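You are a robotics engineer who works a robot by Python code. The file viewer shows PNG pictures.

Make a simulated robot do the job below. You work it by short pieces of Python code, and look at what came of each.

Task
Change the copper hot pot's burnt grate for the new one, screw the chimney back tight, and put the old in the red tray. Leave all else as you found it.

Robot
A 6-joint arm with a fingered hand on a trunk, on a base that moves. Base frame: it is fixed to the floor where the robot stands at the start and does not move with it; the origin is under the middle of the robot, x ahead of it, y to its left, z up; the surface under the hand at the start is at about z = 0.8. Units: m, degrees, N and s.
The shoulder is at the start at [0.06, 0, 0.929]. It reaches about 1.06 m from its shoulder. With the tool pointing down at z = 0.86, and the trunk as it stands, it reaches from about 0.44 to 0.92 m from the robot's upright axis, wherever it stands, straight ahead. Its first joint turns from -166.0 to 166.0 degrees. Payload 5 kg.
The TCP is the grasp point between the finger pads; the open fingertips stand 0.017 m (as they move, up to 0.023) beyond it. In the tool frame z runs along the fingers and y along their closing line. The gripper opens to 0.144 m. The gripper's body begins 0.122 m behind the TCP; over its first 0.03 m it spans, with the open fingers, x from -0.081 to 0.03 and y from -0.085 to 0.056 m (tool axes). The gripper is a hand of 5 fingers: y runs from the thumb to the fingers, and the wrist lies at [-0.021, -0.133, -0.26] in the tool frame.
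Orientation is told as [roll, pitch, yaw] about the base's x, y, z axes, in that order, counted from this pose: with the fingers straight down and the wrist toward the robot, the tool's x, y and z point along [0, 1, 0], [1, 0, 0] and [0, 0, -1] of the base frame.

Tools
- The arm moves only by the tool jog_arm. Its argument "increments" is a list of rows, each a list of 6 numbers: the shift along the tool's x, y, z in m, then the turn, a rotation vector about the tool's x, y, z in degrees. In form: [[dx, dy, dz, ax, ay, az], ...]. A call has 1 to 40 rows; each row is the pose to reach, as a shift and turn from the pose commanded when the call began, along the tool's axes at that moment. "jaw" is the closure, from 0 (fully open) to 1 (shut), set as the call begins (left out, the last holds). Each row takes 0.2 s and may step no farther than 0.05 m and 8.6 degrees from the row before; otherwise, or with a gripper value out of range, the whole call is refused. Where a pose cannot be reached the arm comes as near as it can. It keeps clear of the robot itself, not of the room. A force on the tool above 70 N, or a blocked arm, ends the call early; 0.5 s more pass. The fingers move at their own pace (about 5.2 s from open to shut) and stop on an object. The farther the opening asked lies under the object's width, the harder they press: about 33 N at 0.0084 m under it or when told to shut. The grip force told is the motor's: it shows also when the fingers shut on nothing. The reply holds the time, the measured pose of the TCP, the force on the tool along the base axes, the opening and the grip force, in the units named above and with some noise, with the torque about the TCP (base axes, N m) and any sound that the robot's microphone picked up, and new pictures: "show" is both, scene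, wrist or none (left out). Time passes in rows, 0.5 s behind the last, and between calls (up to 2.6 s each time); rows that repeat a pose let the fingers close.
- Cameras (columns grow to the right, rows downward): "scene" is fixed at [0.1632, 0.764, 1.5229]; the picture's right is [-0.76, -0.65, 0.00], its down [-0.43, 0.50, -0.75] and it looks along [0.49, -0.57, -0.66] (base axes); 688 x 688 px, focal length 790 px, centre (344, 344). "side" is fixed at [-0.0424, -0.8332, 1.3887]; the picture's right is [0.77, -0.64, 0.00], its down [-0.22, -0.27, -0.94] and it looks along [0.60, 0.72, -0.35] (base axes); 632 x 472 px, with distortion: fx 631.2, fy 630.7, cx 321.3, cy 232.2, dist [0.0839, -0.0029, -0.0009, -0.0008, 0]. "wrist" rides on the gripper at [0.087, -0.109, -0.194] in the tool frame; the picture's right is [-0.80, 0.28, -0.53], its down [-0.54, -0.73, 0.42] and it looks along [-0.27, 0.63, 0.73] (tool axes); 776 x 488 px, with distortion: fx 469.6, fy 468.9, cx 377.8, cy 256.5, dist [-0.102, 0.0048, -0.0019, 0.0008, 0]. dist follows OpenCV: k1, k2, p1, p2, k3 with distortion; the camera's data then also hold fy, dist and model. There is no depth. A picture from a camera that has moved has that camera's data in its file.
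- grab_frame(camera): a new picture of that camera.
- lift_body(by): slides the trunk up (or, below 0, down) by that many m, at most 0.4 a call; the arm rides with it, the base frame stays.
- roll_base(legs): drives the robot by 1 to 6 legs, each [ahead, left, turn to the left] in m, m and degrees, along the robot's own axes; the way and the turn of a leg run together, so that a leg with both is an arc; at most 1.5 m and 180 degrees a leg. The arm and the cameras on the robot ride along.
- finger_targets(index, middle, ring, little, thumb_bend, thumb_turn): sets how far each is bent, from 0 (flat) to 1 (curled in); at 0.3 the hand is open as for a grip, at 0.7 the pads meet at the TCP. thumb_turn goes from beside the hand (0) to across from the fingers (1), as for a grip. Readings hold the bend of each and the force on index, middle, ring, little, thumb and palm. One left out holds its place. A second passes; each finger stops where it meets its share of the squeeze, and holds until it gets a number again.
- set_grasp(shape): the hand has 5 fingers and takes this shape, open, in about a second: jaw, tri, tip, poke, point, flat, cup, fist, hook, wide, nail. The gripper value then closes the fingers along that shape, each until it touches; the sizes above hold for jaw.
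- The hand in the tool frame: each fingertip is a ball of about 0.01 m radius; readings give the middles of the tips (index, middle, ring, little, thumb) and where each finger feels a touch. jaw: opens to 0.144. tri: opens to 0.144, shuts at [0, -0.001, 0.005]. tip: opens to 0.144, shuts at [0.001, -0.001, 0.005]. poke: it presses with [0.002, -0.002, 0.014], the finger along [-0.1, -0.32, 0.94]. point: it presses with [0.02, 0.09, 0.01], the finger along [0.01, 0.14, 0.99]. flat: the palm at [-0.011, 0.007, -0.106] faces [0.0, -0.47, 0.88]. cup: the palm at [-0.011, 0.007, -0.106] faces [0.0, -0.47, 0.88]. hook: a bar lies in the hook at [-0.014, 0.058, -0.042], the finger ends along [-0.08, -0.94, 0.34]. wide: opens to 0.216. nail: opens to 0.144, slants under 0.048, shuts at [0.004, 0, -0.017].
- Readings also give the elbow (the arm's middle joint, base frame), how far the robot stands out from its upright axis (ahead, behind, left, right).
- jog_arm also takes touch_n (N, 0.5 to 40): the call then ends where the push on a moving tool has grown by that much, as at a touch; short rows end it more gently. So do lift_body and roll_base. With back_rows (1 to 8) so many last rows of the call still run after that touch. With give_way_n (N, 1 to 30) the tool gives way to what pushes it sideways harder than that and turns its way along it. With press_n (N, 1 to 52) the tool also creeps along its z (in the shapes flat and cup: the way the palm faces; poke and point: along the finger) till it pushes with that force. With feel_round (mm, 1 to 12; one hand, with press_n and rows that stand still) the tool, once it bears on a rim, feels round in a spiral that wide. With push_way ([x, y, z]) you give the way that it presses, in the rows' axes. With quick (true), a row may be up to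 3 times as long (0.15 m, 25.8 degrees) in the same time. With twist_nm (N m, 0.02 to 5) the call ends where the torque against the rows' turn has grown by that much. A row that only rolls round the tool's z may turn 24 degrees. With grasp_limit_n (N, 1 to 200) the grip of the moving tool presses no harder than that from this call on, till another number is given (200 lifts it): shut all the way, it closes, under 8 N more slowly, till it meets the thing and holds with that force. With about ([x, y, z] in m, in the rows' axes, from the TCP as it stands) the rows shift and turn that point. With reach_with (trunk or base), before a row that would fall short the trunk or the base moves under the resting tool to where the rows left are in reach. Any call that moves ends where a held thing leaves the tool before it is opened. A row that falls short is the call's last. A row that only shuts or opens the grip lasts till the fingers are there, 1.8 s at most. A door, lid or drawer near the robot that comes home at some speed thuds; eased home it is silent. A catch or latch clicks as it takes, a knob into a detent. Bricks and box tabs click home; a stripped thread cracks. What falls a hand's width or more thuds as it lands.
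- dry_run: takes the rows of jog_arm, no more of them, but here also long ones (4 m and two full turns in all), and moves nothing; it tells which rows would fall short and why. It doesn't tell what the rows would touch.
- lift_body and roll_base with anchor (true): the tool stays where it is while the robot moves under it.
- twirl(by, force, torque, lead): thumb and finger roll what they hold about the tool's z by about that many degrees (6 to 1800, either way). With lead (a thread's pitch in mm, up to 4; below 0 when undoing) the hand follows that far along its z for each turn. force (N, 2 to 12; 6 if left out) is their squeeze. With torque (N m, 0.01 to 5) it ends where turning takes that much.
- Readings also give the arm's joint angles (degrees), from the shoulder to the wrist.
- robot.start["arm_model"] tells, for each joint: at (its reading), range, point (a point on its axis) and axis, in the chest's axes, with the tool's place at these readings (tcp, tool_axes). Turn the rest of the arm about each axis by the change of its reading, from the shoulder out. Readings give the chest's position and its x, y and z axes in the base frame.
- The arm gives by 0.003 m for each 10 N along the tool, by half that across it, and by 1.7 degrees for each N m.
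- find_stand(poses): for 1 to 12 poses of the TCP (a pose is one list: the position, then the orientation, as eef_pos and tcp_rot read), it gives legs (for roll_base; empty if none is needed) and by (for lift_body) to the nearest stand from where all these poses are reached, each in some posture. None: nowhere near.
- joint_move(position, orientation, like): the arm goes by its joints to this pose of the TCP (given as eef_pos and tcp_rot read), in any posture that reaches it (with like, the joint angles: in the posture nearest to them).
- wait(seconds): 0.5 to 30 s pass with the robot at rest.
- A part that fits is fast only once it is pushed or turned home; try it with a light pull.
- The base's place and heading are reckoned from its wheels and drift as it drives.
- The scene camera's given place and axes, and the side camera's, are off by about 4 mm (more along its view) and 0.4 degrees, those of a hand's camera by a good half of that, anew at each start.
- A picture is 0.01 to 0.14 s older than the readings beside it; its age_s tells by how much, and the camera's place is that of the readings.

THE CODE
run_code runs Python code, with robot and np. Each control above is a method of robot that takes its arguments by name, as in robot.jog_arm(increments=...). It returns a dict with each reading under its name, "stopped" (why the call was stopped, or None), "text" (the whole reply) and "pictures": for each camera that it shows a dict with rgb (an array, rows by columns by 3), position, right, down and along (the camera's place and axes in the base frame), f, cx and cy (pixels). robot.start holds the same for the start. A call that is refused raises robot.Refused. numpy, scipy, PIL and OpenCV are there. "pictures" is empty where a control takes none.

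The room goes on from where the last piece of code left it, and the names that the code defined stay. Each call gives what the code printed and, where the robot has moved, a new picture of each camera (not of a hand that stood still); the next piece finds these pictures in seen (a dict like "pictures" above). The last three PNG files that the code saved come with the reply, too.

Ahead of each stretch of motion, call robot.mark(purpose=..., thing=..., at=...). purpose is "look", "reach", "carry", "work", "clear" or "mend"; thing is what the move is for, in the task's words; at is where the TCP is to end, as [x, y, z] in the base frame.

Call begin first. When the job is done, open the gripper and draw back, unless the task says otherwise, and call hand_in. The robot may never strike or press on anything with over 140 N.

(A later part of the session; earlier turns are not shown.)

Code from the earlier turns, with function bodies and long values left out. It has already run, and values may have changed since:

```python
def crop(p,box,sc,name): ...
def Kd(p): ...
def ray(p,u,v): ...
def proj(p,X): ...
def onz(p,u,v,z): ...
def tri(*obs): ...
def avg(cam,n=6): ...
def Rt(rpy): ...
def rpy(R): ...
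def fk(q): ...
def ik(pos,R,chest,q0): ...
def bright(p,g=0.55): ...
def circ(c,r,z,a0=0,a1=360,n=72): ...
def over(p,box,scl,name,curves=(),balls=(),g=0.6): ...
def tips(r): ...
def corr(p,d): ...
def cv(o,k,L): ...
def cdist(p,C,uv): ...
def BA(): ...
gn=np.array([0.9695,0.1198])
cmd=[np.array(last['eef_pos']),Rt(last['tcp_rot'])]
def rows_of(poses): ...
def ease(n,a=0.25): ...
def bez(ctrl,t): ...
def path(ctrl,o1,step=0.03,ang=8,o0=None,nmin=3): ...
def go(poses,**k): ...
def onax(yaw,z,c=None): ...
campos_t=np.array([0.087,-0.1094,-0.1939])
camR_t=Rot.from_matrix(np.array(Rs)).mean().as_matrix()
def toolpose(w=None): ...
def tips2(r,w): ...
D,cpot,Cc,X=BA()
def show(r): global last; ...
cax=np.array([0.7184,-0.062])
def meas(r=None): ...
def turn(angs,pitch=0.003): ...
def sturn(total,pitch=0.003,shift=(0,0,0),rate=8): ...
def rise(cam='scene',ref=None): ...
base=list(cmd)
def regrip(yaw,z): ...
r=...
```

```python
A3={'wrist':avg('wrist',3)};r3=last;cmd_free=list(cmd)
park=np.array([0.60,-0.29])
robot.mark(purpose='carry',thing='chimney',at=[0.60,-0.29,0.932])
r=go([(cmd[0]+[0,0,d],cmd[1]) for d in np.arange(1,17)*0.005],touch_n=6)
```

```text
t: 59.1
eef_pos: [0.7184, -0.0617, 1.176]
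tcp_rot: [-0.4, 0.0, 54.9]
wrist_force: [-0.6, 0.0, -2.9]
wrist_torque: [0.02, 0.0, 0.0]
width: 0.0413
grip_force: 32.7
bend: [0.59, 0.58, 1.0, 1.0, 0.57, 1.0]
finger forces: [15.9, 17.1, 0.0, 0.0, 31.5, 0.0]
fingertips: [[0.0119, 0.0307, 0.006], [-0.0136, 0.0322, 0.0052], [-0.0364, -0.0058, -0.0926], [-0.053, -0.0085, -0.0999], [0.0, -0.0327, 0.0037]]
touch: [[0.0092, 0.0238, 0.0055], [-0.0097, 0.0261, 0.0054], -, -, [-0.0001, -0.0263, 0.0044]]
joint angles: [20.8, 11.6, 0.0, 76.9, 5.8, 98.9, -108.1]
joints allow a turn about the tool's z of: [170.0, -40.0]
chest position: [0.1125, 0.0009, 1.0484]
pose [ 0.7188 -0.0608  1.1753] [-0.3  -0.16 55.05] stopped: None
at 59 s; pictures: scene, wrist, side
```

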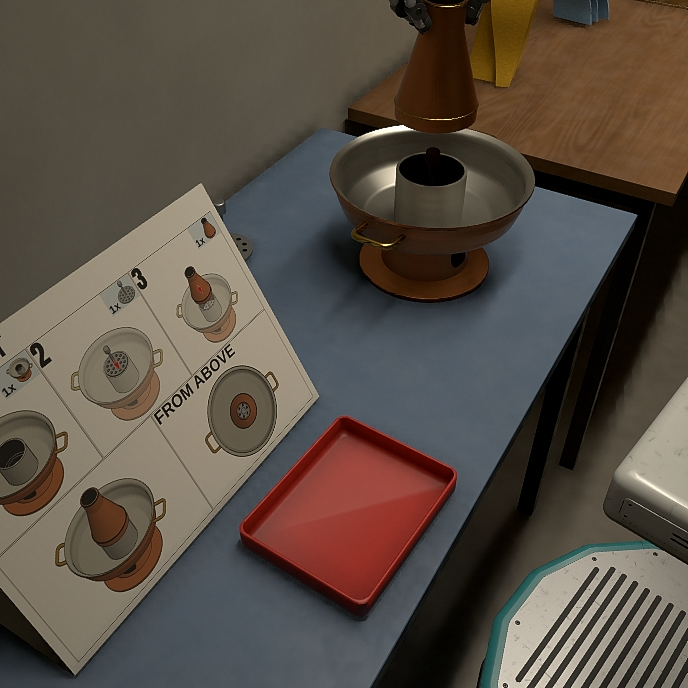

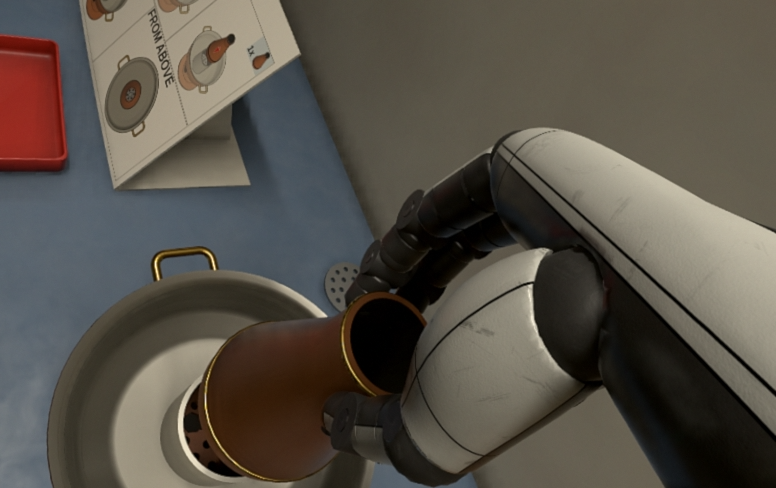

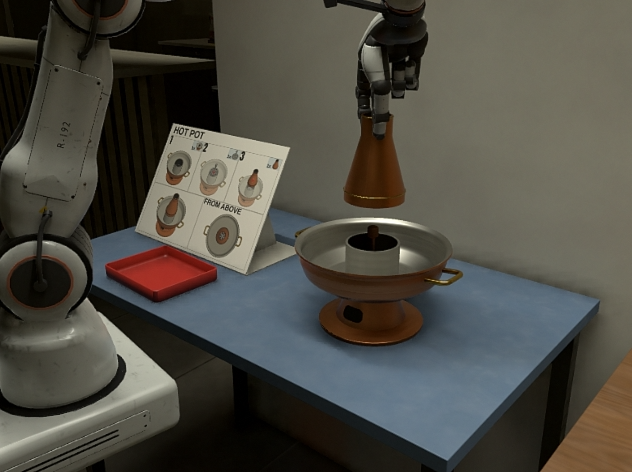

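```python
A4={c:avg(c,4) for c in ['scene','side','wrist']}
ps=path([np.r_[park,1.185],np.r_[park,1.17],np.r_[park,0.945]],[0,0,-15],step=0.028)
print(np.array([[np.linalg.norm(p[:2]-cax),p[2]-0.1315] for p,R in ps]).T)
d=robot.dry_run(increments=rows_of(ps))['text'];print(d)
if d.startswith('every row'):
    r=go(ps)
    if not r['stopped']:
        base=list(cmd)
        r=go([(cmd[0]-[0,0,d],cmd[1]) for d in np.arange(1,9)*0.0025],touch_n=3.5)
```

```text
[[0.0032 0.0134 0.0306 0.0547 0.0823 0.1099 0.1375 0.1649 0.1918 0.2166
  0.2355 0.2465 0.2522 0.2549 0.2562 0.2567 0.2569 0.2569 0.2569 0.2569]
 [1.0438 1.0442 1.0448 1.0454 1.0458 1.0456 1.0444 1.0414 1.0353 1.0233
  1.0035 0.9783 0.9513 0.9239 0.8963 0.8687 0.8446 0.8273 0.817  0.8135]]
every row is in reach
fingertips at the last pose, as now bent (base frame): [[0.633, -0.286, 0.94], [0.628, -0.31, 0.94], [0.586, -0.323, 1.038], [0.579, -0.339, 1.045], [0.569, -0.281, 0.941]]
t: 64.1
eef_pos: [0.5987, -0.2884, 0.9465]
tcp_rot: [-0.1, 0.0, -15.0]
wrist_force: [0.4, 0.8, -2.9]
wrist_torque: [0.0, 0.0, -0.01]
width: 0.0413
grip_force: 33.1
bend: [0.59, 0.58, 1.0, 1.0, 0.57, 1.0]
finger forces: [15.9, 16.9, 0.0, 0.1, 31.3, 0.1]
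fingertips: [[0.0119, 0.0307, 0.006], [-0.0136, 0.0322, 0.0052], [-0.0364, -0.0058, -0.0926], [-0.053, -0.0085, -0.0999], [0.0, -0.0327, 0.0037]]
touch: [[0.0093, 0.024, 0.0052], [-0.0106, 0.0257, 0.0055], -, -, [-0.0002, -0.026, 0.004]]
joint angles: [43.2, 0.0, 0.0, 123.9, 29.5, 32.0, -65.6]
joints allow a turn about the tool's z of: [0.0, -100.0]
chest position: [0.1105, -0.0, 1.0484]
pose [ 0.5974 -0.2888  0.945 ] [ -0.06   0.1  -14.89] stopped: None

t: 66.2
eef_pos: [0.6003, -0.2889, 0.932]
tcp_rot: [-0.1, 0.0, -15.0]
wrist_force: [0.4, 1.0, -2.8]
wrist_torque: [-0.07, -0.03, 0.01]
width: 0.0413
grip_force: 33.1
bend: [0.59, 0.58, 1.0, 1.0, 0.57, 1.0]
finger forces: [15.9, 17.1, 0.1, 0.1, 31.3, 0.1]
fingertips: [[0.0119, 0.0307, 0.006], [-0.0136, 0.0322, 0.0052], [-0.0364, -0.0058, -0.0926], [-0.053, -0.0085, -0.0999], [0.0, -0.0327, 0.0037]]
touch: [[0.0085, 0.0247, 0.0049], [-0.0099, 0.0264, 0.0049], -, -, [-0.0007, -0.0259, 0.004]]
joint angles: [43.1, 1.4, 0.0, 124.5, 32.4, 30.2, -67.8]
joints allow a turn about the tool's z of: [0.0, -100.0]
chest position: [0.1104, -0.0, 1.0484]
stopped in row 8: the force on the tool changed by as much as was asked; the commanded pose now lies on the row's line, as far along as the tool got
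pose [ 0.6005 -0.2903  0.9317] [  0.15   0.06 -14.9 ] stopped: stopped in row 8: the force on the tool changed by as much as was asked; the commanded pose now lies on the row's line, as far along as the tool got
at 66 s; pictures: scene, wrist, side
```

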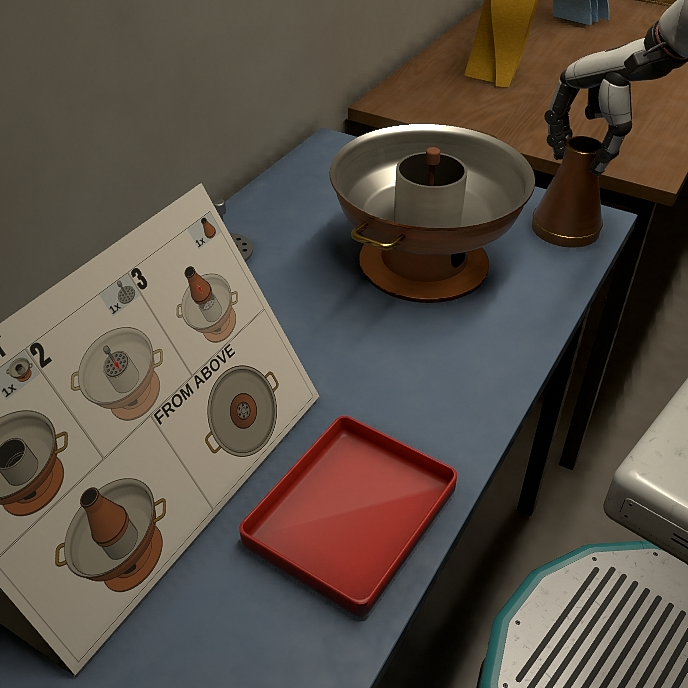

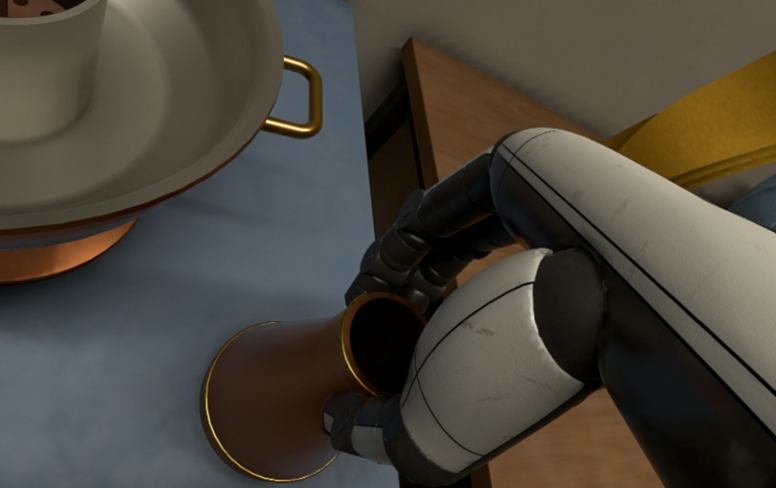

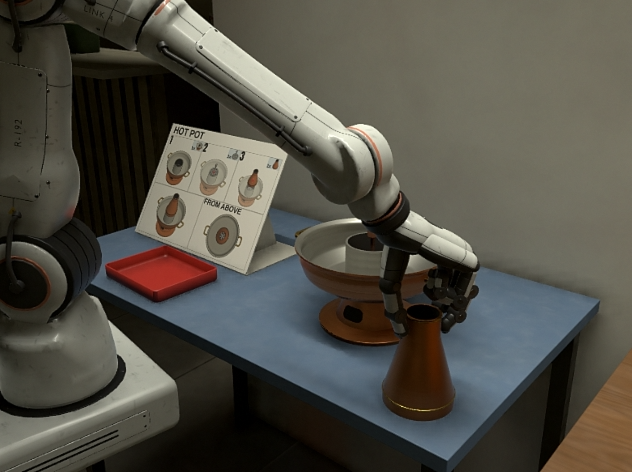

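```python
cmd[:]=[np.r_[base[0][:2],0.9318],base[1]];cmd_park=list(cmd)
A5={c:avg(c,4) for c in ['scene','wrist']}
Vs,Vd,Vw=corr(A5['scene'],D['scene']),corr(A4['side'],D['side']),corr(A4['wrist'],D['wrist'])
cc=[circ(cpot,0.05,0.972),circ(cpot,0.009,0.997,n=16)]
over(Vs,(385,135,475,205),12,'a.png',cc);over(Vd,(335,215,410,270),14,'b.png',cc);over(Vw,(140,340,280,488),7,'c.png',cc)
```

```text
at 66 s; pictures: a.png, b.png, c.png
```

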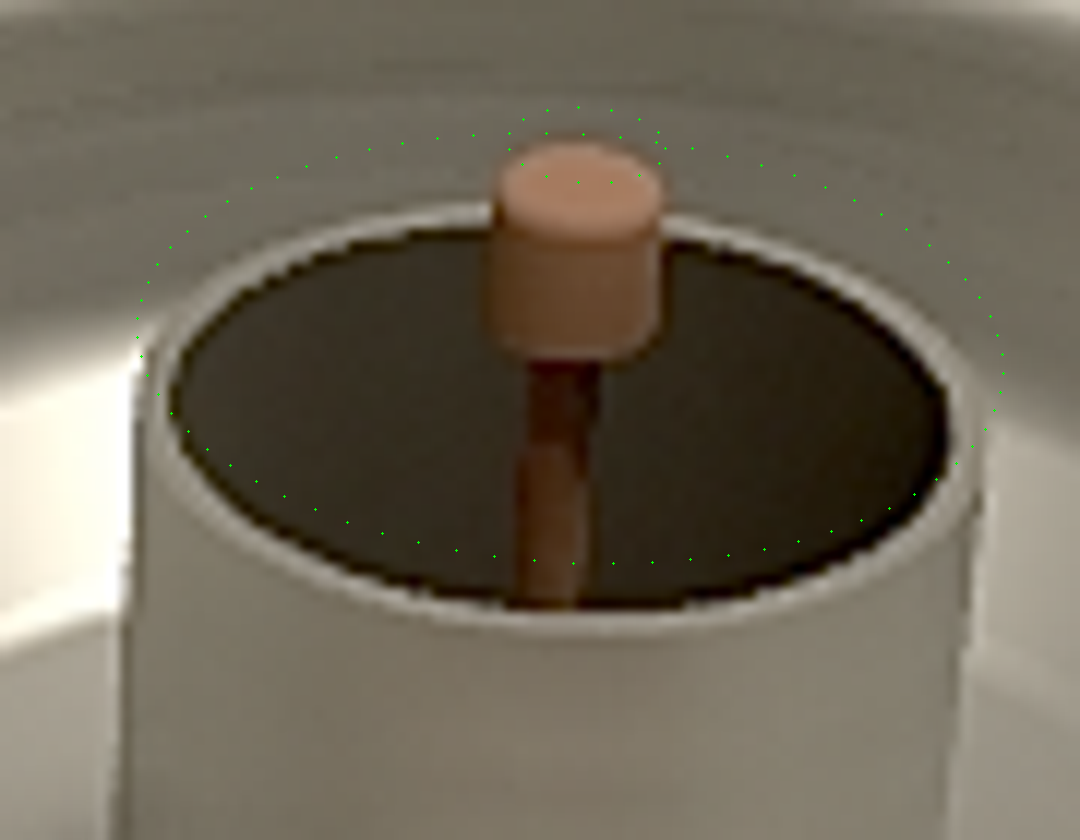

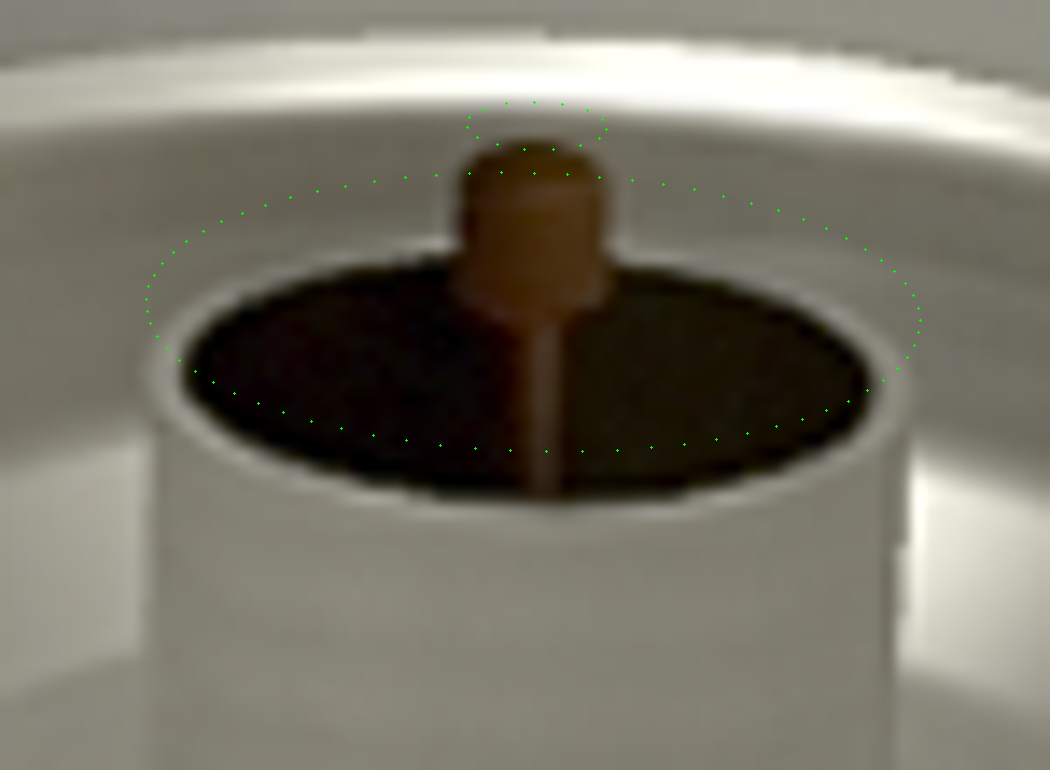

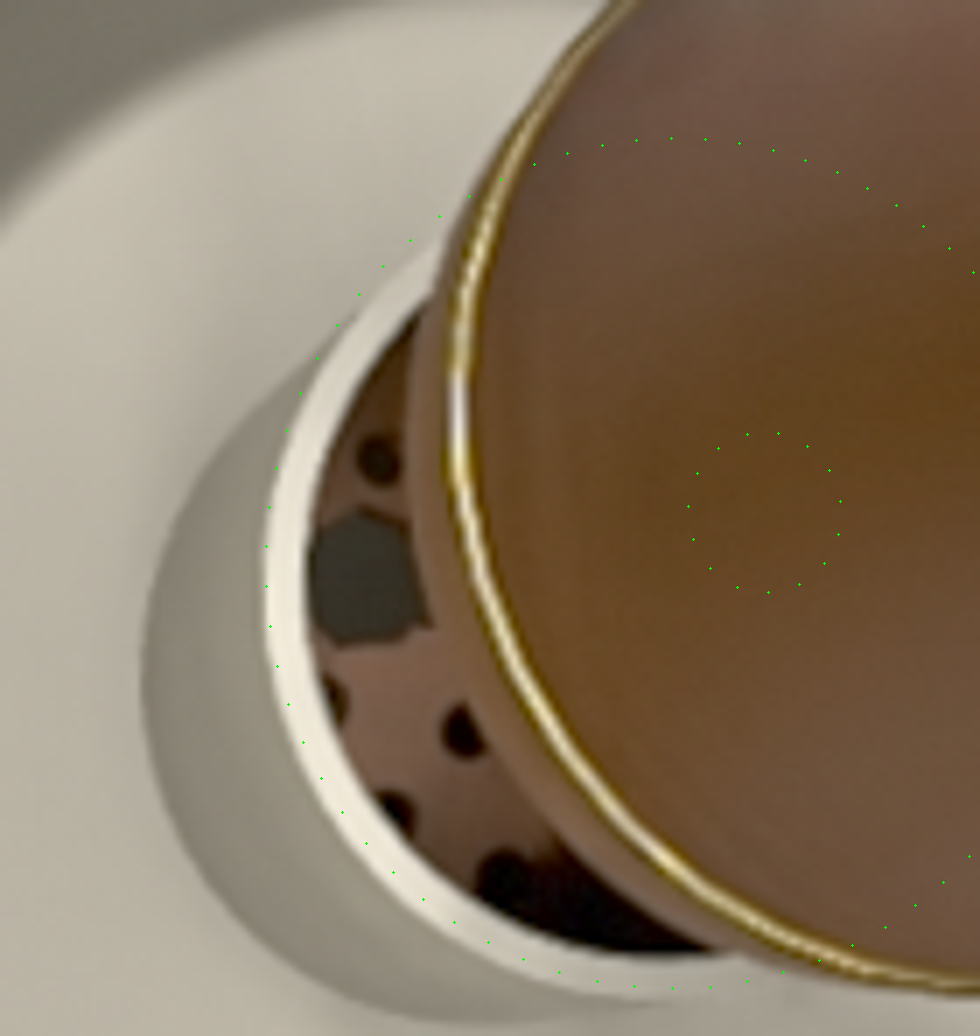

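```python
print(tri((Vs,*cv((385,135),12,[(579,190)])[0]),(Vd,*cv((335,215),14,[(534,168)])[0])))
offk=np.array([0,0.001,0.])
def onk(c,yaw,z):
    R=Rt([0,0,yaw]);return np.r_[c,z]-R@offk,R
robot.mark(purpose='clear',thing='chimney',at=[0.60,-0.29,0.985])
r=go([tuple(cmd)]*2+[(cmd[0]+[0,0,d],cmd[1]) for d in (0.005,0.017,0.034,0.053)],jaw=0.48)
p,R=onk(cax,0,1.012)
robot.mark(purpose='reach',thing='burnt grate',at=[0.7174,-0.062,0.9855])
if not r['stopped']:
    ps=path([cmd[0]+[0,0,0.085],p+[0,0,0.06],p+[0,0,0.05],p],[0,0,0],step=0.028)
    print(np.array([[np.linalg.norm(p[:2]-cax),p[2]] for p,R in ps]).T)
    r=go(ps,jaw=0.68)
```

```text
(array([ 0.7172, -0.0618,  0.9912]), [0.0002, 0.0002])
t: 69.5
eef_pos: [0.5992, -0.2888, 0.9831]
tcp_rot: [-0.1, 0.0, -15.0]
wrist_force: [-0.1, 0.5, -1.9]
wrist_torque: [-0.01, -0.02, -0.01]
width: 0.0748
grip_force: 0.0
bend: [0.49, 0.49, 0.95, 0.96, 0.49, 1.0]
finger forces: [0.0, 0.0, 0.0, 0.1, 0.0, 0.0]
fingertips: [[0.0116, 0.0474, 0.0064], [-0.0113, 0.0471, 0.0059], [-0.0354, -0.0106, -0.079], [-0.0506, -0.0115, -0.0876], [0.0, -0.0491, 0.0032]]
joint angles: [43.3, -2.8, 0.0, 120.9, 22.4, 37.6, -60.7]
joints allow a turn about the tool's z of: [10.0, -100.0]
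chest position: [0.1103, 0.0001, 1.0484]
pose [ 0.5979 -0.2898  0.9823] [  0.08   0.02 -14.91] stopped: None

[[0.2567 0.2528 0.2389 0.2167 0.1923 0.1671 0.1413 0.1153 0.0891 0.0629
  0.0368 0.0124 0.0016 0.001  0.001 ]
 [0.9892 1.0016 1.0183 1.0322 1.042  1.049  1.0542 1.0576 1.0595 1.0595
  1.0567 1.0476 1.0295 1.0164 1.012 ]]
t: 73.0
eef_pos: [0.7188, -0.0611, 1.0114]
tcp_rot: [0.0, 0.0, 0.3]
wrist_force: [0.1, 0.0, 0.9]
wrist_torque: [-0.03, 0.01, 0.0]
width: 0.0447
grip_force: 0.1
bend: [0.57, 0.57, 0.95, 0.96, 0.57, 1.0]
finger forces: [0.0, 0.0, 0.0, 0.0, 0.1, 0.0]
fingertips: [[0.0119, 0.0326, 0.0061], [-0.012, 0.0322, 0.006], [-0.0354, -0.0106, -0.079], [-0.0518, -0.0115, -0.0887], [0.0005, -0.0336, 0.0038]]
joint angles: [11.6, -1.3, 0.0, 115.2, 4.9, 35.1, -30.4]
joints allow a turn about the tool's z of: [0.0, -110.0]
chest position: [0.1117, -0.0007, 1.0474]
pose [ 0.7196 -0.0634  1.011 ] [-0.02  0.04  0.23] stopped: None
at 73 s; pictures: scene, wrist, side
```

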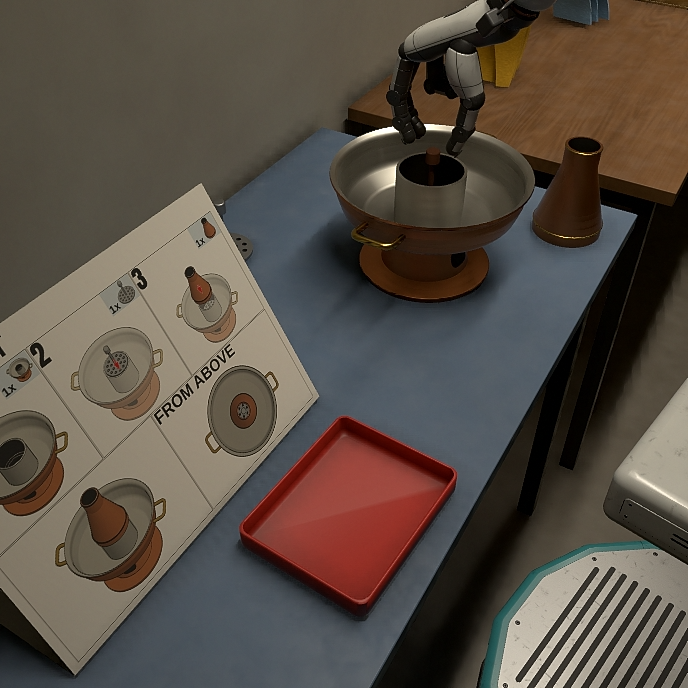

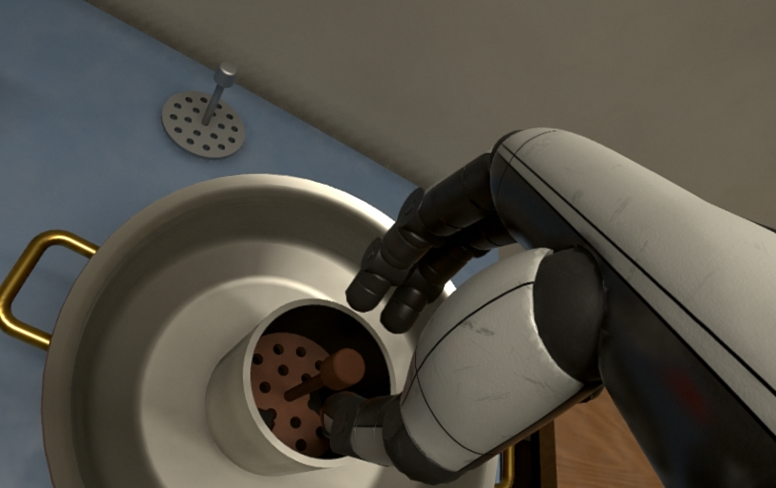

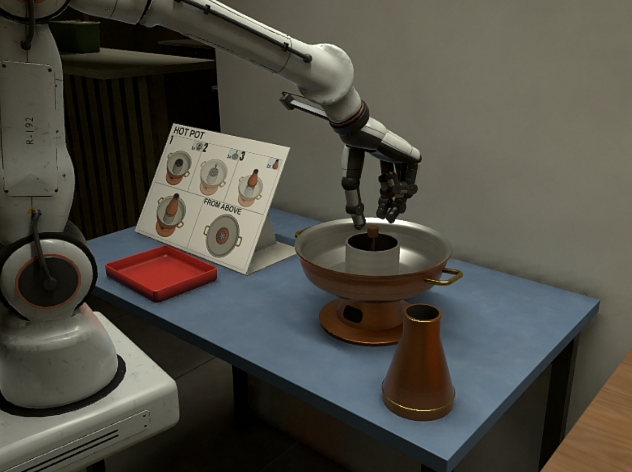

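```python
A6={c:avg(c,4) for c in ['scene','side','wrist']};r6=last;cmd6=list(cmd)
def wcam(w,p,R,d=None):
    q=dict(w);q['position']=p+R@campos_t;M=(R@camR_t).T;q['right'],q['down'],q['along']=M
    return corr(q,D['wrist'] if d is None else d)
pm,Rm=meas();print(pm,cmd[0])
Vw=wcam(A6['wrist'],pm,Rm);Vs=corr(A6['scene'],D['scene']);Vd=corr(A6['side'],D['side'])
cc=[circ(cpot,0.05,0.963),circ(cpot,0.046,0.963),circ(cpot,0.01,0.991,n=16),circ(cpot,0.045,0.906),circ(gn,0.045,0.804),circ(gn,0.01,0.889,n=16)]
B=[(pm+Rm@t,0.01) for t in np.array(last['fingertips'])[[0,1,4]]]
over(Vs,(380,100,490,205),10,'a.png',cc,B);over(Vd,(335,195,420,270),12,'b.png',cc,B);over(Vw,(150,50,430,488),3,'c.png',cc,B)
```

```text
[ 0.7192 -0.0623  1.0112] [ 0.7174 -0.062   1.012 ]
at 73 s; pictures: a.png, b.png, c.png
```

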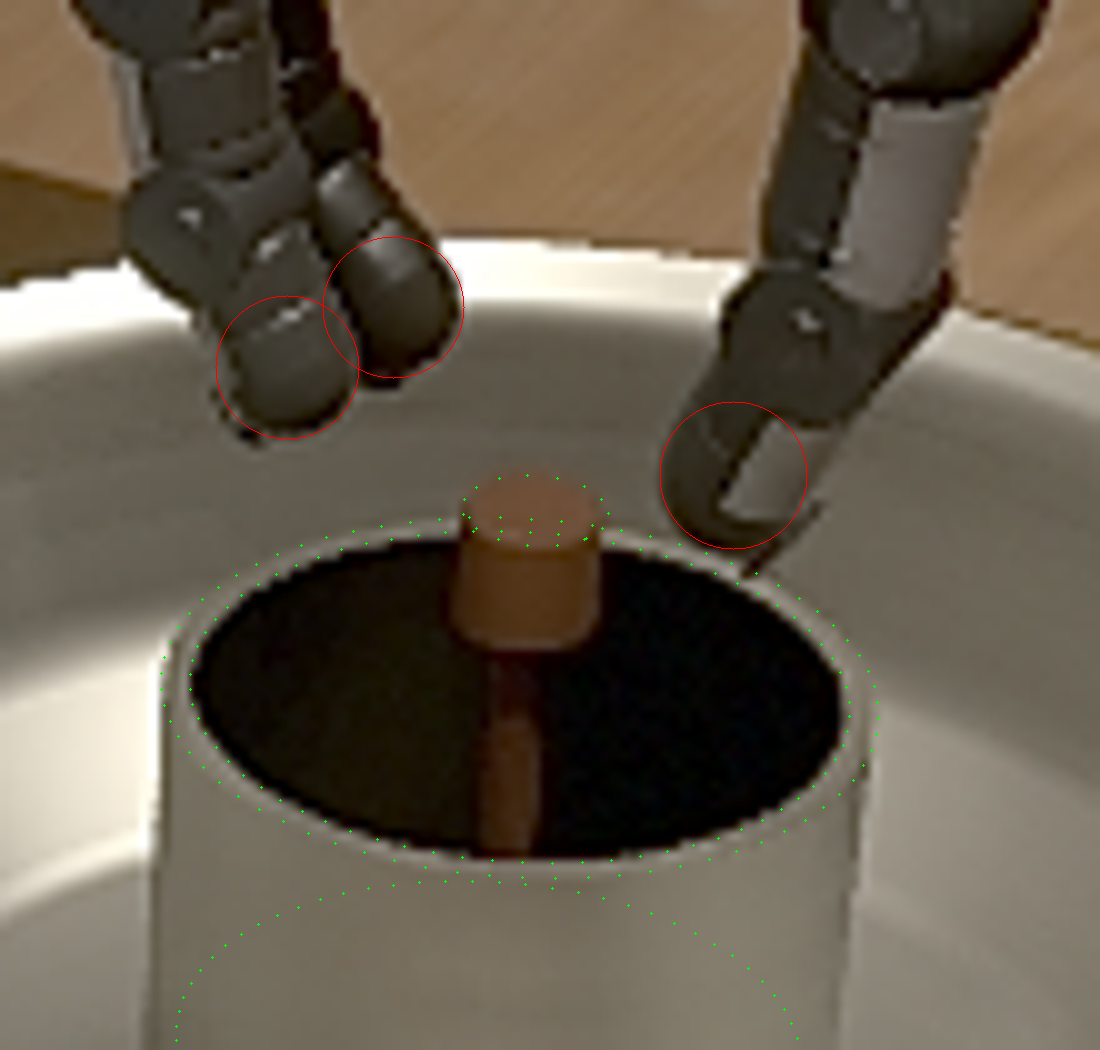

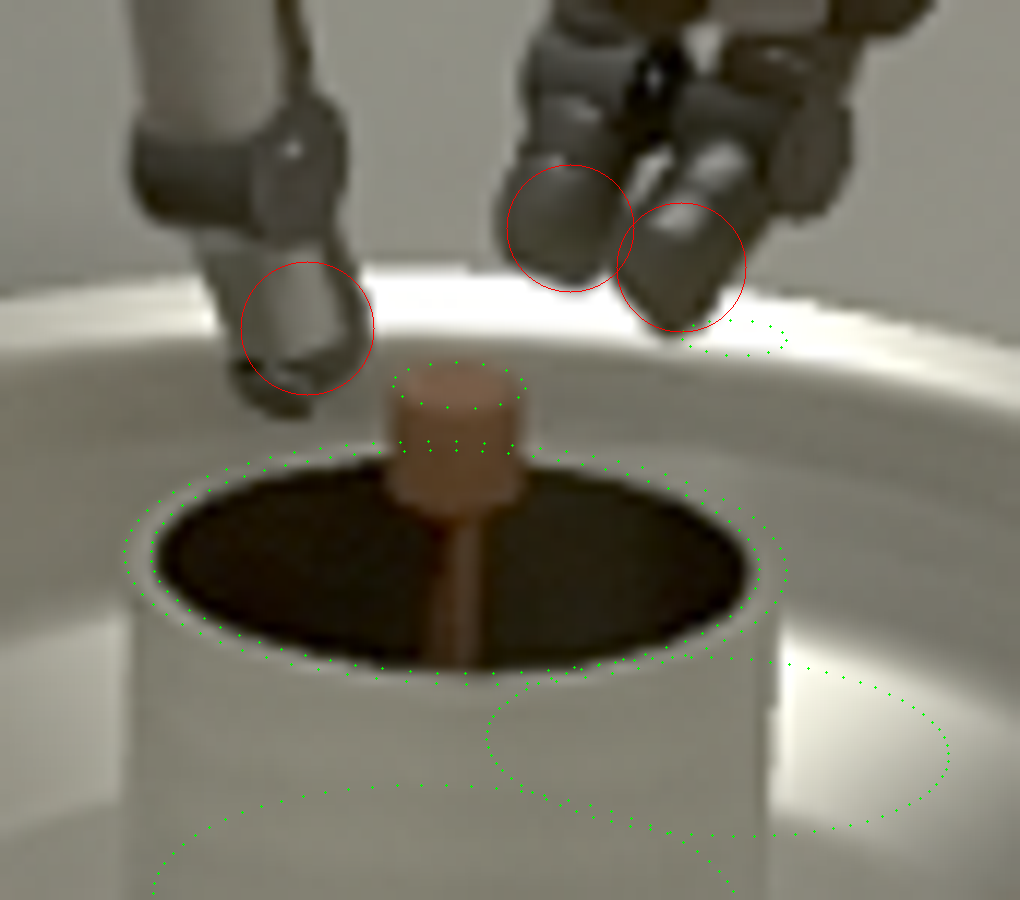

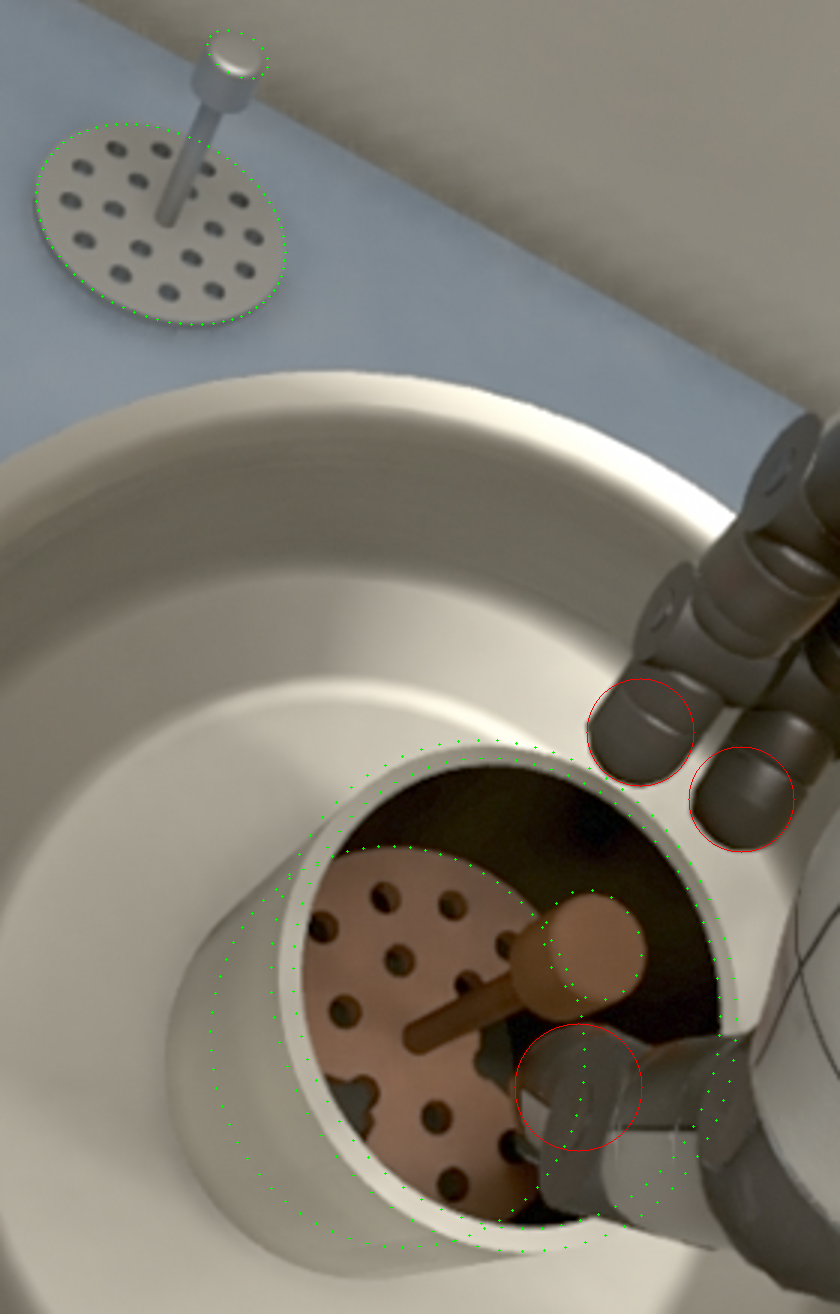

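```python
r=go(path([[0.7164,-0.062,0.9872]],[0,0,0],step=0.008),jaw=0.74)
if not r['stopped']:
    r=go([tuple(cmd)]*2,jaw=1,grasp_limit_n=12)
```

```text
t: 74.8
eef_pos: [0.7178, -0.0623, 0.9865]
tcp_rot: [0.0, 0.0, 0.2]
wrist_force: [0.3, -0.9, 0.8]
wrist_torque: [0.02, 0.01, 0.06]
width: 0.0374
grip_force: 0.0
bend: [0.59, 0.6, 0.95, 0.96, 0.59, 1.0]
finger forces: [0.0, 0.0, 0.0, 0.0, 0.1, 0.0]
fingertips: [[0.0119, 0.0288, 0.006], [-0.0124, 0.0278, 0.0053], [-0.035, -0.0099, -0.078], [-0.052, -0.0119, -0.0883], [0.0001, -0.0297, 0.004]]
joint angles: [11.7, 0.0, 0.0, 117.6, 7.7, 31.1, -31.2]
joints allow a turn about the tool's z of: [0.0, -110.0]
chest position: [0.1117, -0.0007, 1.0473]
pose [ 0.7183 -0.0635  0.9854] [-0.09  0.12  0.06] stopped: None

t: 76.9
eef_pos: [0.7179, -0.0623, 0.9865]
tcp_rot: [0.0, 0.0, 0.2]
wrist_force: [0.7, 0.6, 0.3]
mean force: [0.29, 0.09, -0.09]
wrist_torque: [-0.03, -0.05, 0.0]
width: 0.0121
grip_force: 9.1
bend: [0.68, 0.69, 1.0, 1.0, 0.65, 1.0]
finger forces: [4.4, 2.6, 0.0, 0.0, 6.3, 0.1]
fingertips: [[0.0119, 0.0141, 0.0067], [-0.013, 0.0138, 0.0047], [-0.0342, -0.0099, -0.0884], [-0.052, -0.0097, -0.0973], [0.0006, -0.0176, 0.0039]]
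touch: [[0.0066, 0.0064, 0.0056], [-0.0068, 0.0068, 0.0059], -, -, [0.0005, -0.0096, 0.0043]]
joint angles: [11.7, 0.0, 0.0, 117.6, 7.8, 31.1, -31.3]
joints allow a turn about the tool's z of: [0.0, -110.0]
chest position: [0.1118, -0.0007, 1.0473]
pose [ 0.7185 -0.0634  0.9854] [-0.06  0.09  0.05] stopped: None
at 77 s; pictures: scene, wrist, side
```

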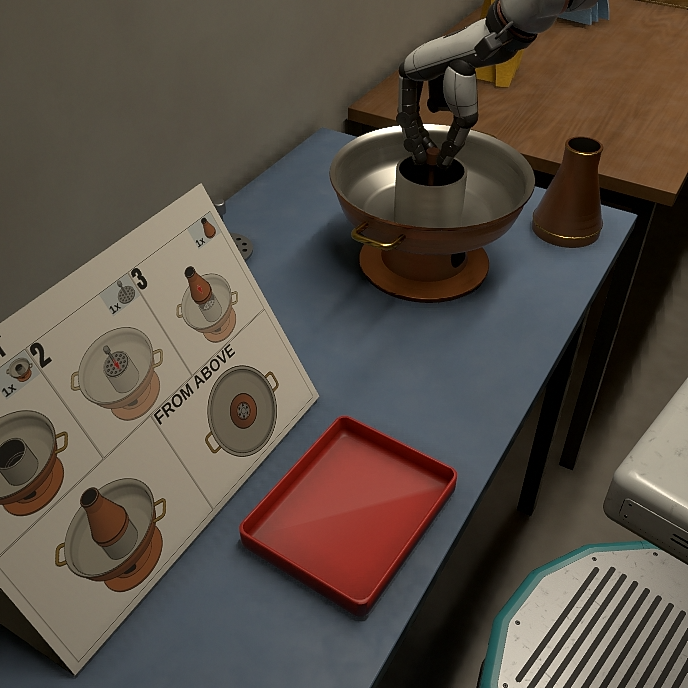

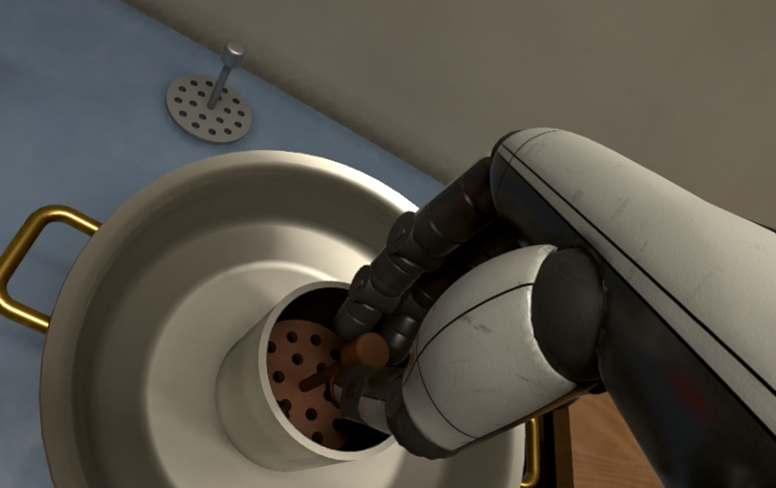

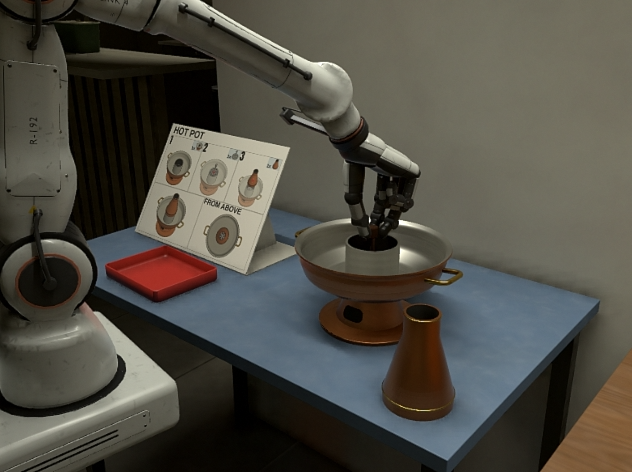

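```python
A7={c:avg(c,3) for c in ['scene','side','wrist']};r7=last;cmd7=list(cmd)
trc=np.array([0.4965,0.3685])
robot.mark(purpose='carry',thing='burnt grate',at=[0.4965,0.3685,0.889])
r=go([(cmd[0]+[0,0,d],cmd[1]) for d in np.r_[0.001,0.003,np.arange(1,18)*0.005+0.002]],touch_n=6)
```

```text
t: 81.2
eef_pos: [0.7183, -0.0618, 1.0732]
tcp_rot: [0.0, 0.0, 0.2]
wrist_force: [-0.4, 0.0, -2.4]
wrist_torque: [0.01, 0.05, -0.03]
width: 0.0115
grip_force: 11.6
bend: [0.68, 0.69, 1.0, 1.0, 0.66, 1.0]
finger forces: [6.1, 4.6, 0.0, 0.0, 9.5, 0.0]
fingertips: [[0.0119, 0.0141, 0.0067], [-0.013, 0.0138, 0.0047], [-0.0353, -0.0061, -0.0922], [-0.0529, -0.0075, -0.0999], [-0.0007, -0.0186, 0.0033]]
touch: [[0.0072, 0.0072, 0.0057], [-0.0078, 0.0084, 0.0047], -, -, [0.0, -0.0091, 0.0038]]
joint angles: [11.6, -4.1, 0.0, 109.2, -0.8, 45.3, -29.6]
joints allow a turn about the tool's z of: [140.0, -100.0]
chest position: [0.1118, -0.0007, 1.0473]
pose [ 0.7175 -0.0616  1.0745] [-0.04  0.01  0.12] stopped: None
at 81 s; pictures: scene, wrist, side
```

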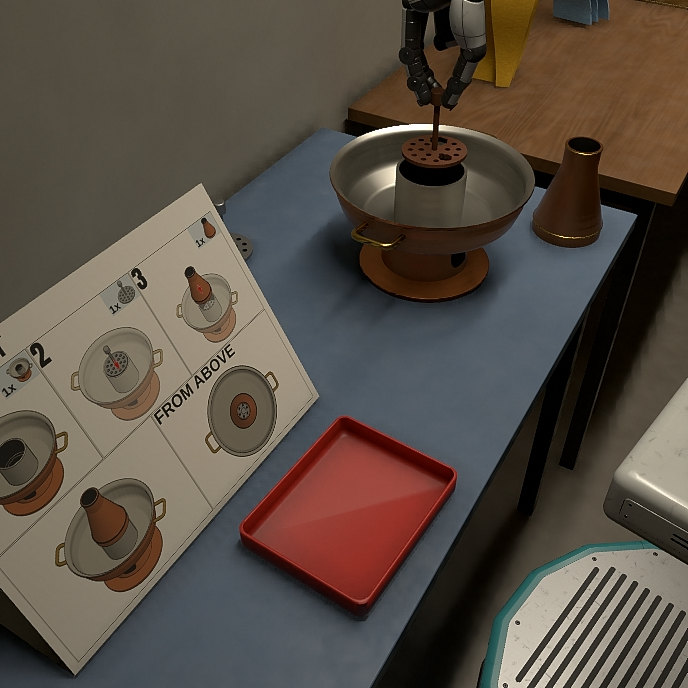

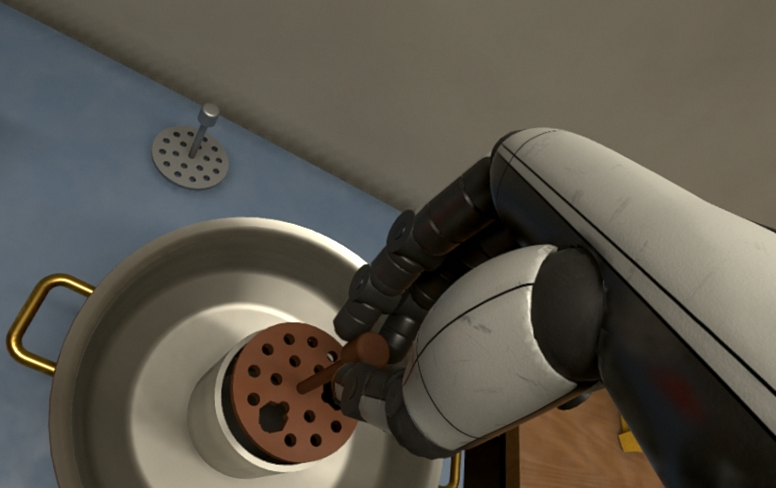

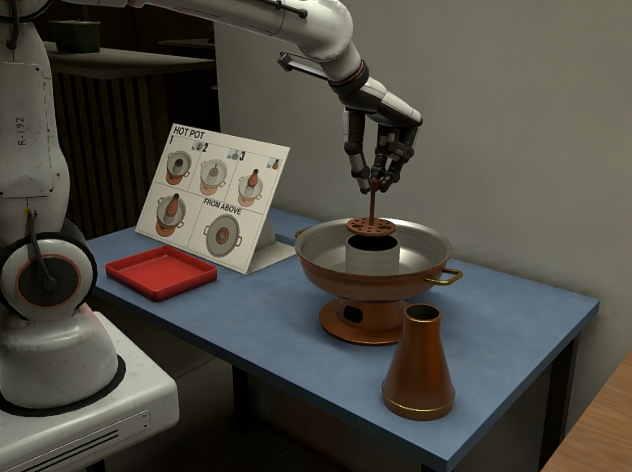

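```python
A8={c:avg(c,3) for c in ['scene','side','wrist']};r8=last;cmd8=list(cmd)
def jpath(ps):
    q=np.array(last['joint angles']);ch=np.array(last['chest position']);Q=[q];E=[]
    for p,R in ps:
        q,e=ik(p,R,ch,q);Q.append(q);E.append(e)
    Q=np.array(Q);return Q[-1].round(0),np.abs(np.diff(Q,axis=0)).max(0).round(1),round(Q[:,5].min(),1),round(max(E),3)
for yaw in (0,20,40,70):
    ps=path([[0.58,0.12,1.10],np.r_[trc,1.08],np.r_[trc,1.0],np.r_[trc,0.902]],[0,0,yaw],step=0.028)
    print(yaw,len(ps),jpath(ps),robot.dry_run(increments=rows_of(ps))['text'][:60])
print(np.array([[*p,np.linalg.norm(p[:2]-cax)] for p,R in ps]))
```

```text
0 27 (array([-61.,   3.,   0., 127., -64.,  49.,  85.]), array([5. , 2.9, 0. , 2.1, 4.3, 2.5, 6.2]), np.float64(45.3), np.float64(0.0)) every row is in reach
fingertips at the last pose, as now be
20 27 (array([-56.,  -1.,   0., 132., -59.,  31.,  70.]), array([4.6, 2.6, 0. , 2.1, 3.3, 3.6, 5.2]), np.float64(31.0), np.float64(0.0)) every row is in reach
fingertips at the last pose, as now be
40 27 (array([-49.,  -3.,   0., 134., -27.,  15.,  25.]), array([4.2, 2.5, 0. , 2. , 2.1, 4.8, 3.8]), np.float64(15.2), np.float64(0.0)) every row is in reach
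fingertips at the last pose, as now be
70 27 (array([-38.,   1.,   0., 130.,  42.,  28., -80.]), array([3.6, 2.9, 0. , 1.9, 6.9, 3. , 8.5]), np.float64(28.4), np.float64(0.0)) every row is in reach
fingertips at the last pose, as now be
[[ 0.7149 -0.06    1.0745  0.004 ]
 [ 0.7104 -0.0539  1.0753  0.0113]
 [ 0.7031 -0.0437  1.0766  0.0238]
 [ 0.693  -0.0293  1.0782  0.0414]
 [ 0.6804 -0.0105  1.08    0.064 ]
 [ 0.666   0.0121  1.0816  0.0908]
 [ 0.6519  0.0354  1.0828  0.1179]
 [ 0.6382  0.059   1.0835  0.1451]
 [ 0.6249  0.0828  1.0836  0.1723]
 [ 0.612   0.1068  1.0831  0.1995]
 [ 0.5995  0.131   1.0819  0.2267]
 [ 0.5874  0.1553  1.0801  0.2538]
 [ 0.5756  0.1797  1.0774  0.2808]
 [ 0.5641  0.2042  1.0737  0.3077]
 [ 0.553   0.2287  1.0689  0.3344]
 [ 0.5424  0.2529  1.0626  0.3608]
 [ 0.5322  0.2769  1.0545  0.3867]
 [ 0.5226  0.3001  1.044   0.4117]
 [ 0.5139  0.322   1.0303  0.435 ]
 [ 0.5065  0.3411  1.0124  0.4554]
 [ 0.5011  0.3556  0.99    0.4707]
 [ 0.498   0.3641  0.9648  0.4797]
 [ 0.4969  0.3674  0.9424  0.4831]
 [ 0.4966  0.3683  0.9247  0.4841]
 [ 0.4965  0.3685  0.9121  0.4843]
 [ 0.4965  0.3685  0.9045  0.4843]
 [ 0.4965  0.3685  0.902   0.4843]]
at 81 s; pictures: scene, wrist, side
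```

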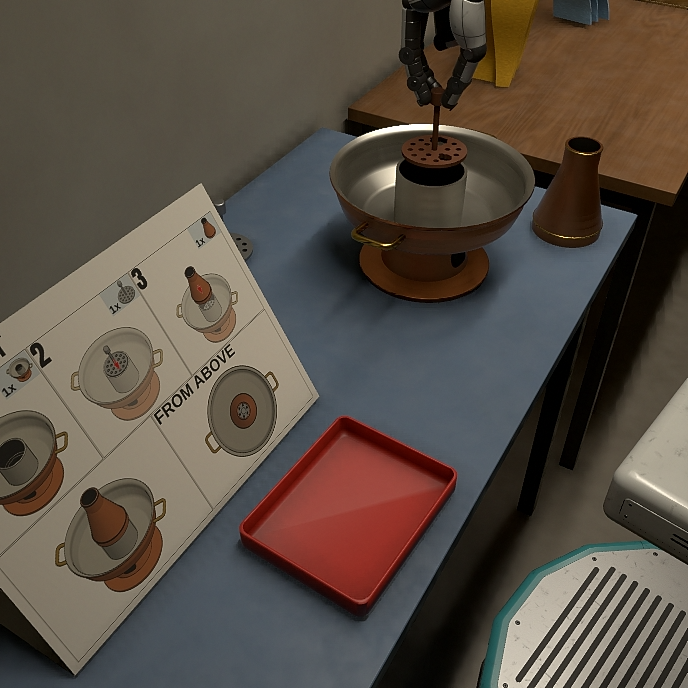

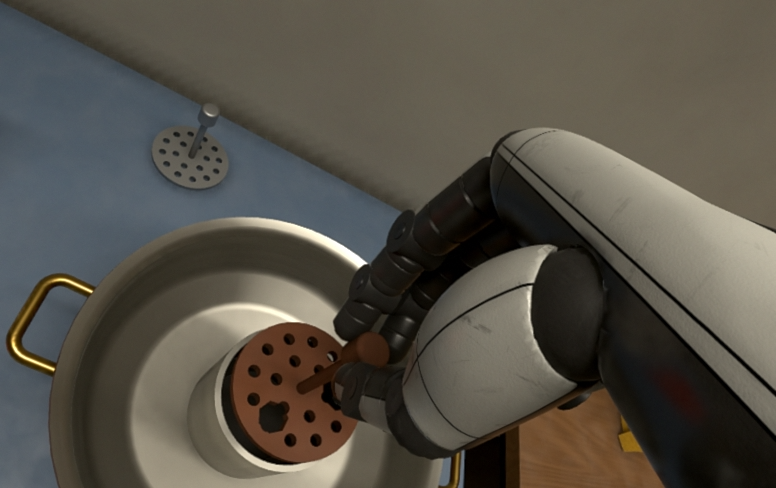

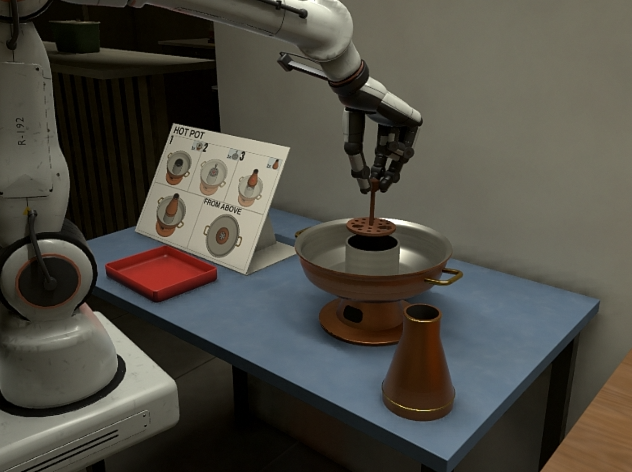

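```python
ps=path([[0.58,0.12,1.10],np.r_[trc,1.08],np.r_[trc,1.0],np.r_[trc,0.902]],[0,0,20],step=0.028)
r=go(ps)
if not r['stopped']:
    base=list(cmd)
    r=go([(cmd[0]-[0,0,d],cmd[1]) for d in np.arange(1,10)*0.002],touch_n=2.5)
```

```text
t: 87.1
eef_pos: [0.4964, 0.3689, 0.9011]
tcp_rot: [-0.2, 0.0, 20.3]
wrist_force: [-0.1, 0.0, -3.4]
wrist_torque: [0.02, -0.01, -0.05]
width: 0.0094
grip_force: 12.1
bend: [0.68, 0.68, 1.0, 1.0, 0.66, 1.0]
finger forces: [6.2, 4.3, 0.1, 0.1, 8.5, 0.1]
fingertips: [[0.0119, 0.0141, 0.0067], [-0.0135, 0.0117, 0.0059], [-0.0353, -0.0061, -0.0922], [-0.0529, -0.0075, -0.0999], [0.0, -0.0187, 0.0043]]
touch: [[0.0064, 0.0067, 0.0063], [-0.0072, 0.0066, 0.0063], -, -, [-0.0003, -0.0094, 0.004]]
joint angles: [-55.5, -1.1, 0.0, 132.3, -59.5, 30.9, 70.1]
joints allow a turn about the tool's z of: [190.0, -10.0]
chest position: [0.1108, 0.0009, 1.0488]
pose [0.4973 0.3679 0.9006] [-0.29 -0.03 20.18] stopped: None

t: 89.1
eef_pos: [0.4958, 0.3687, 0.8913]
tcp_rot: [-0.2, 0.0, 20.3]
wrist_force: [-0.1, -0.2, -2.0]
wrist_torque: [-0.01, -0.01, -0.01]
width: 0.0093
grip_force: 12.4
bend: [0.69, 0.69, 1.0, 1.0, 0.66, 1.0]
finger forces: [6.5, 4.6, 0.0, 0.0, 9.1, 0.0]
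fingertips: [[0.0127, 0.0117, 0.0066], [-0.0135, 0.0117, 0.0059], [-0.0353, -0.0061, -0.0922], [-0.0529, -0.0075, -0.0999], [0.001, -0.0191, 0.0037]]
touch: [[0.0071, 0.0073, 0.006], [-0.0071, 0.0078, 0.0055], -, -, [0.0002, -0.009, 0.0036]]
joint angles: [-55.7, -0.2, 0.0, 133.0, -61.9, 29.9, 73.4]
joints allow a turn about the tool's z of: [190.0, -10.0]
chest position: [0.1107, 0.0008, 1.0488]
stopped in row 7: the force on the tool changed by as much as was asked; the commanded pose now lies on the row's line, as far along as the tool got
pose [0.4947 0.3684 0.8907] [-0.28 -0.07 20.26] stopped: stopped in row 7: the force on the tool changed by as much as was asked; the commanded pose now lies on the row's line, as far along as the tool got
at 89 s; pictures: scene, wrist, side
```

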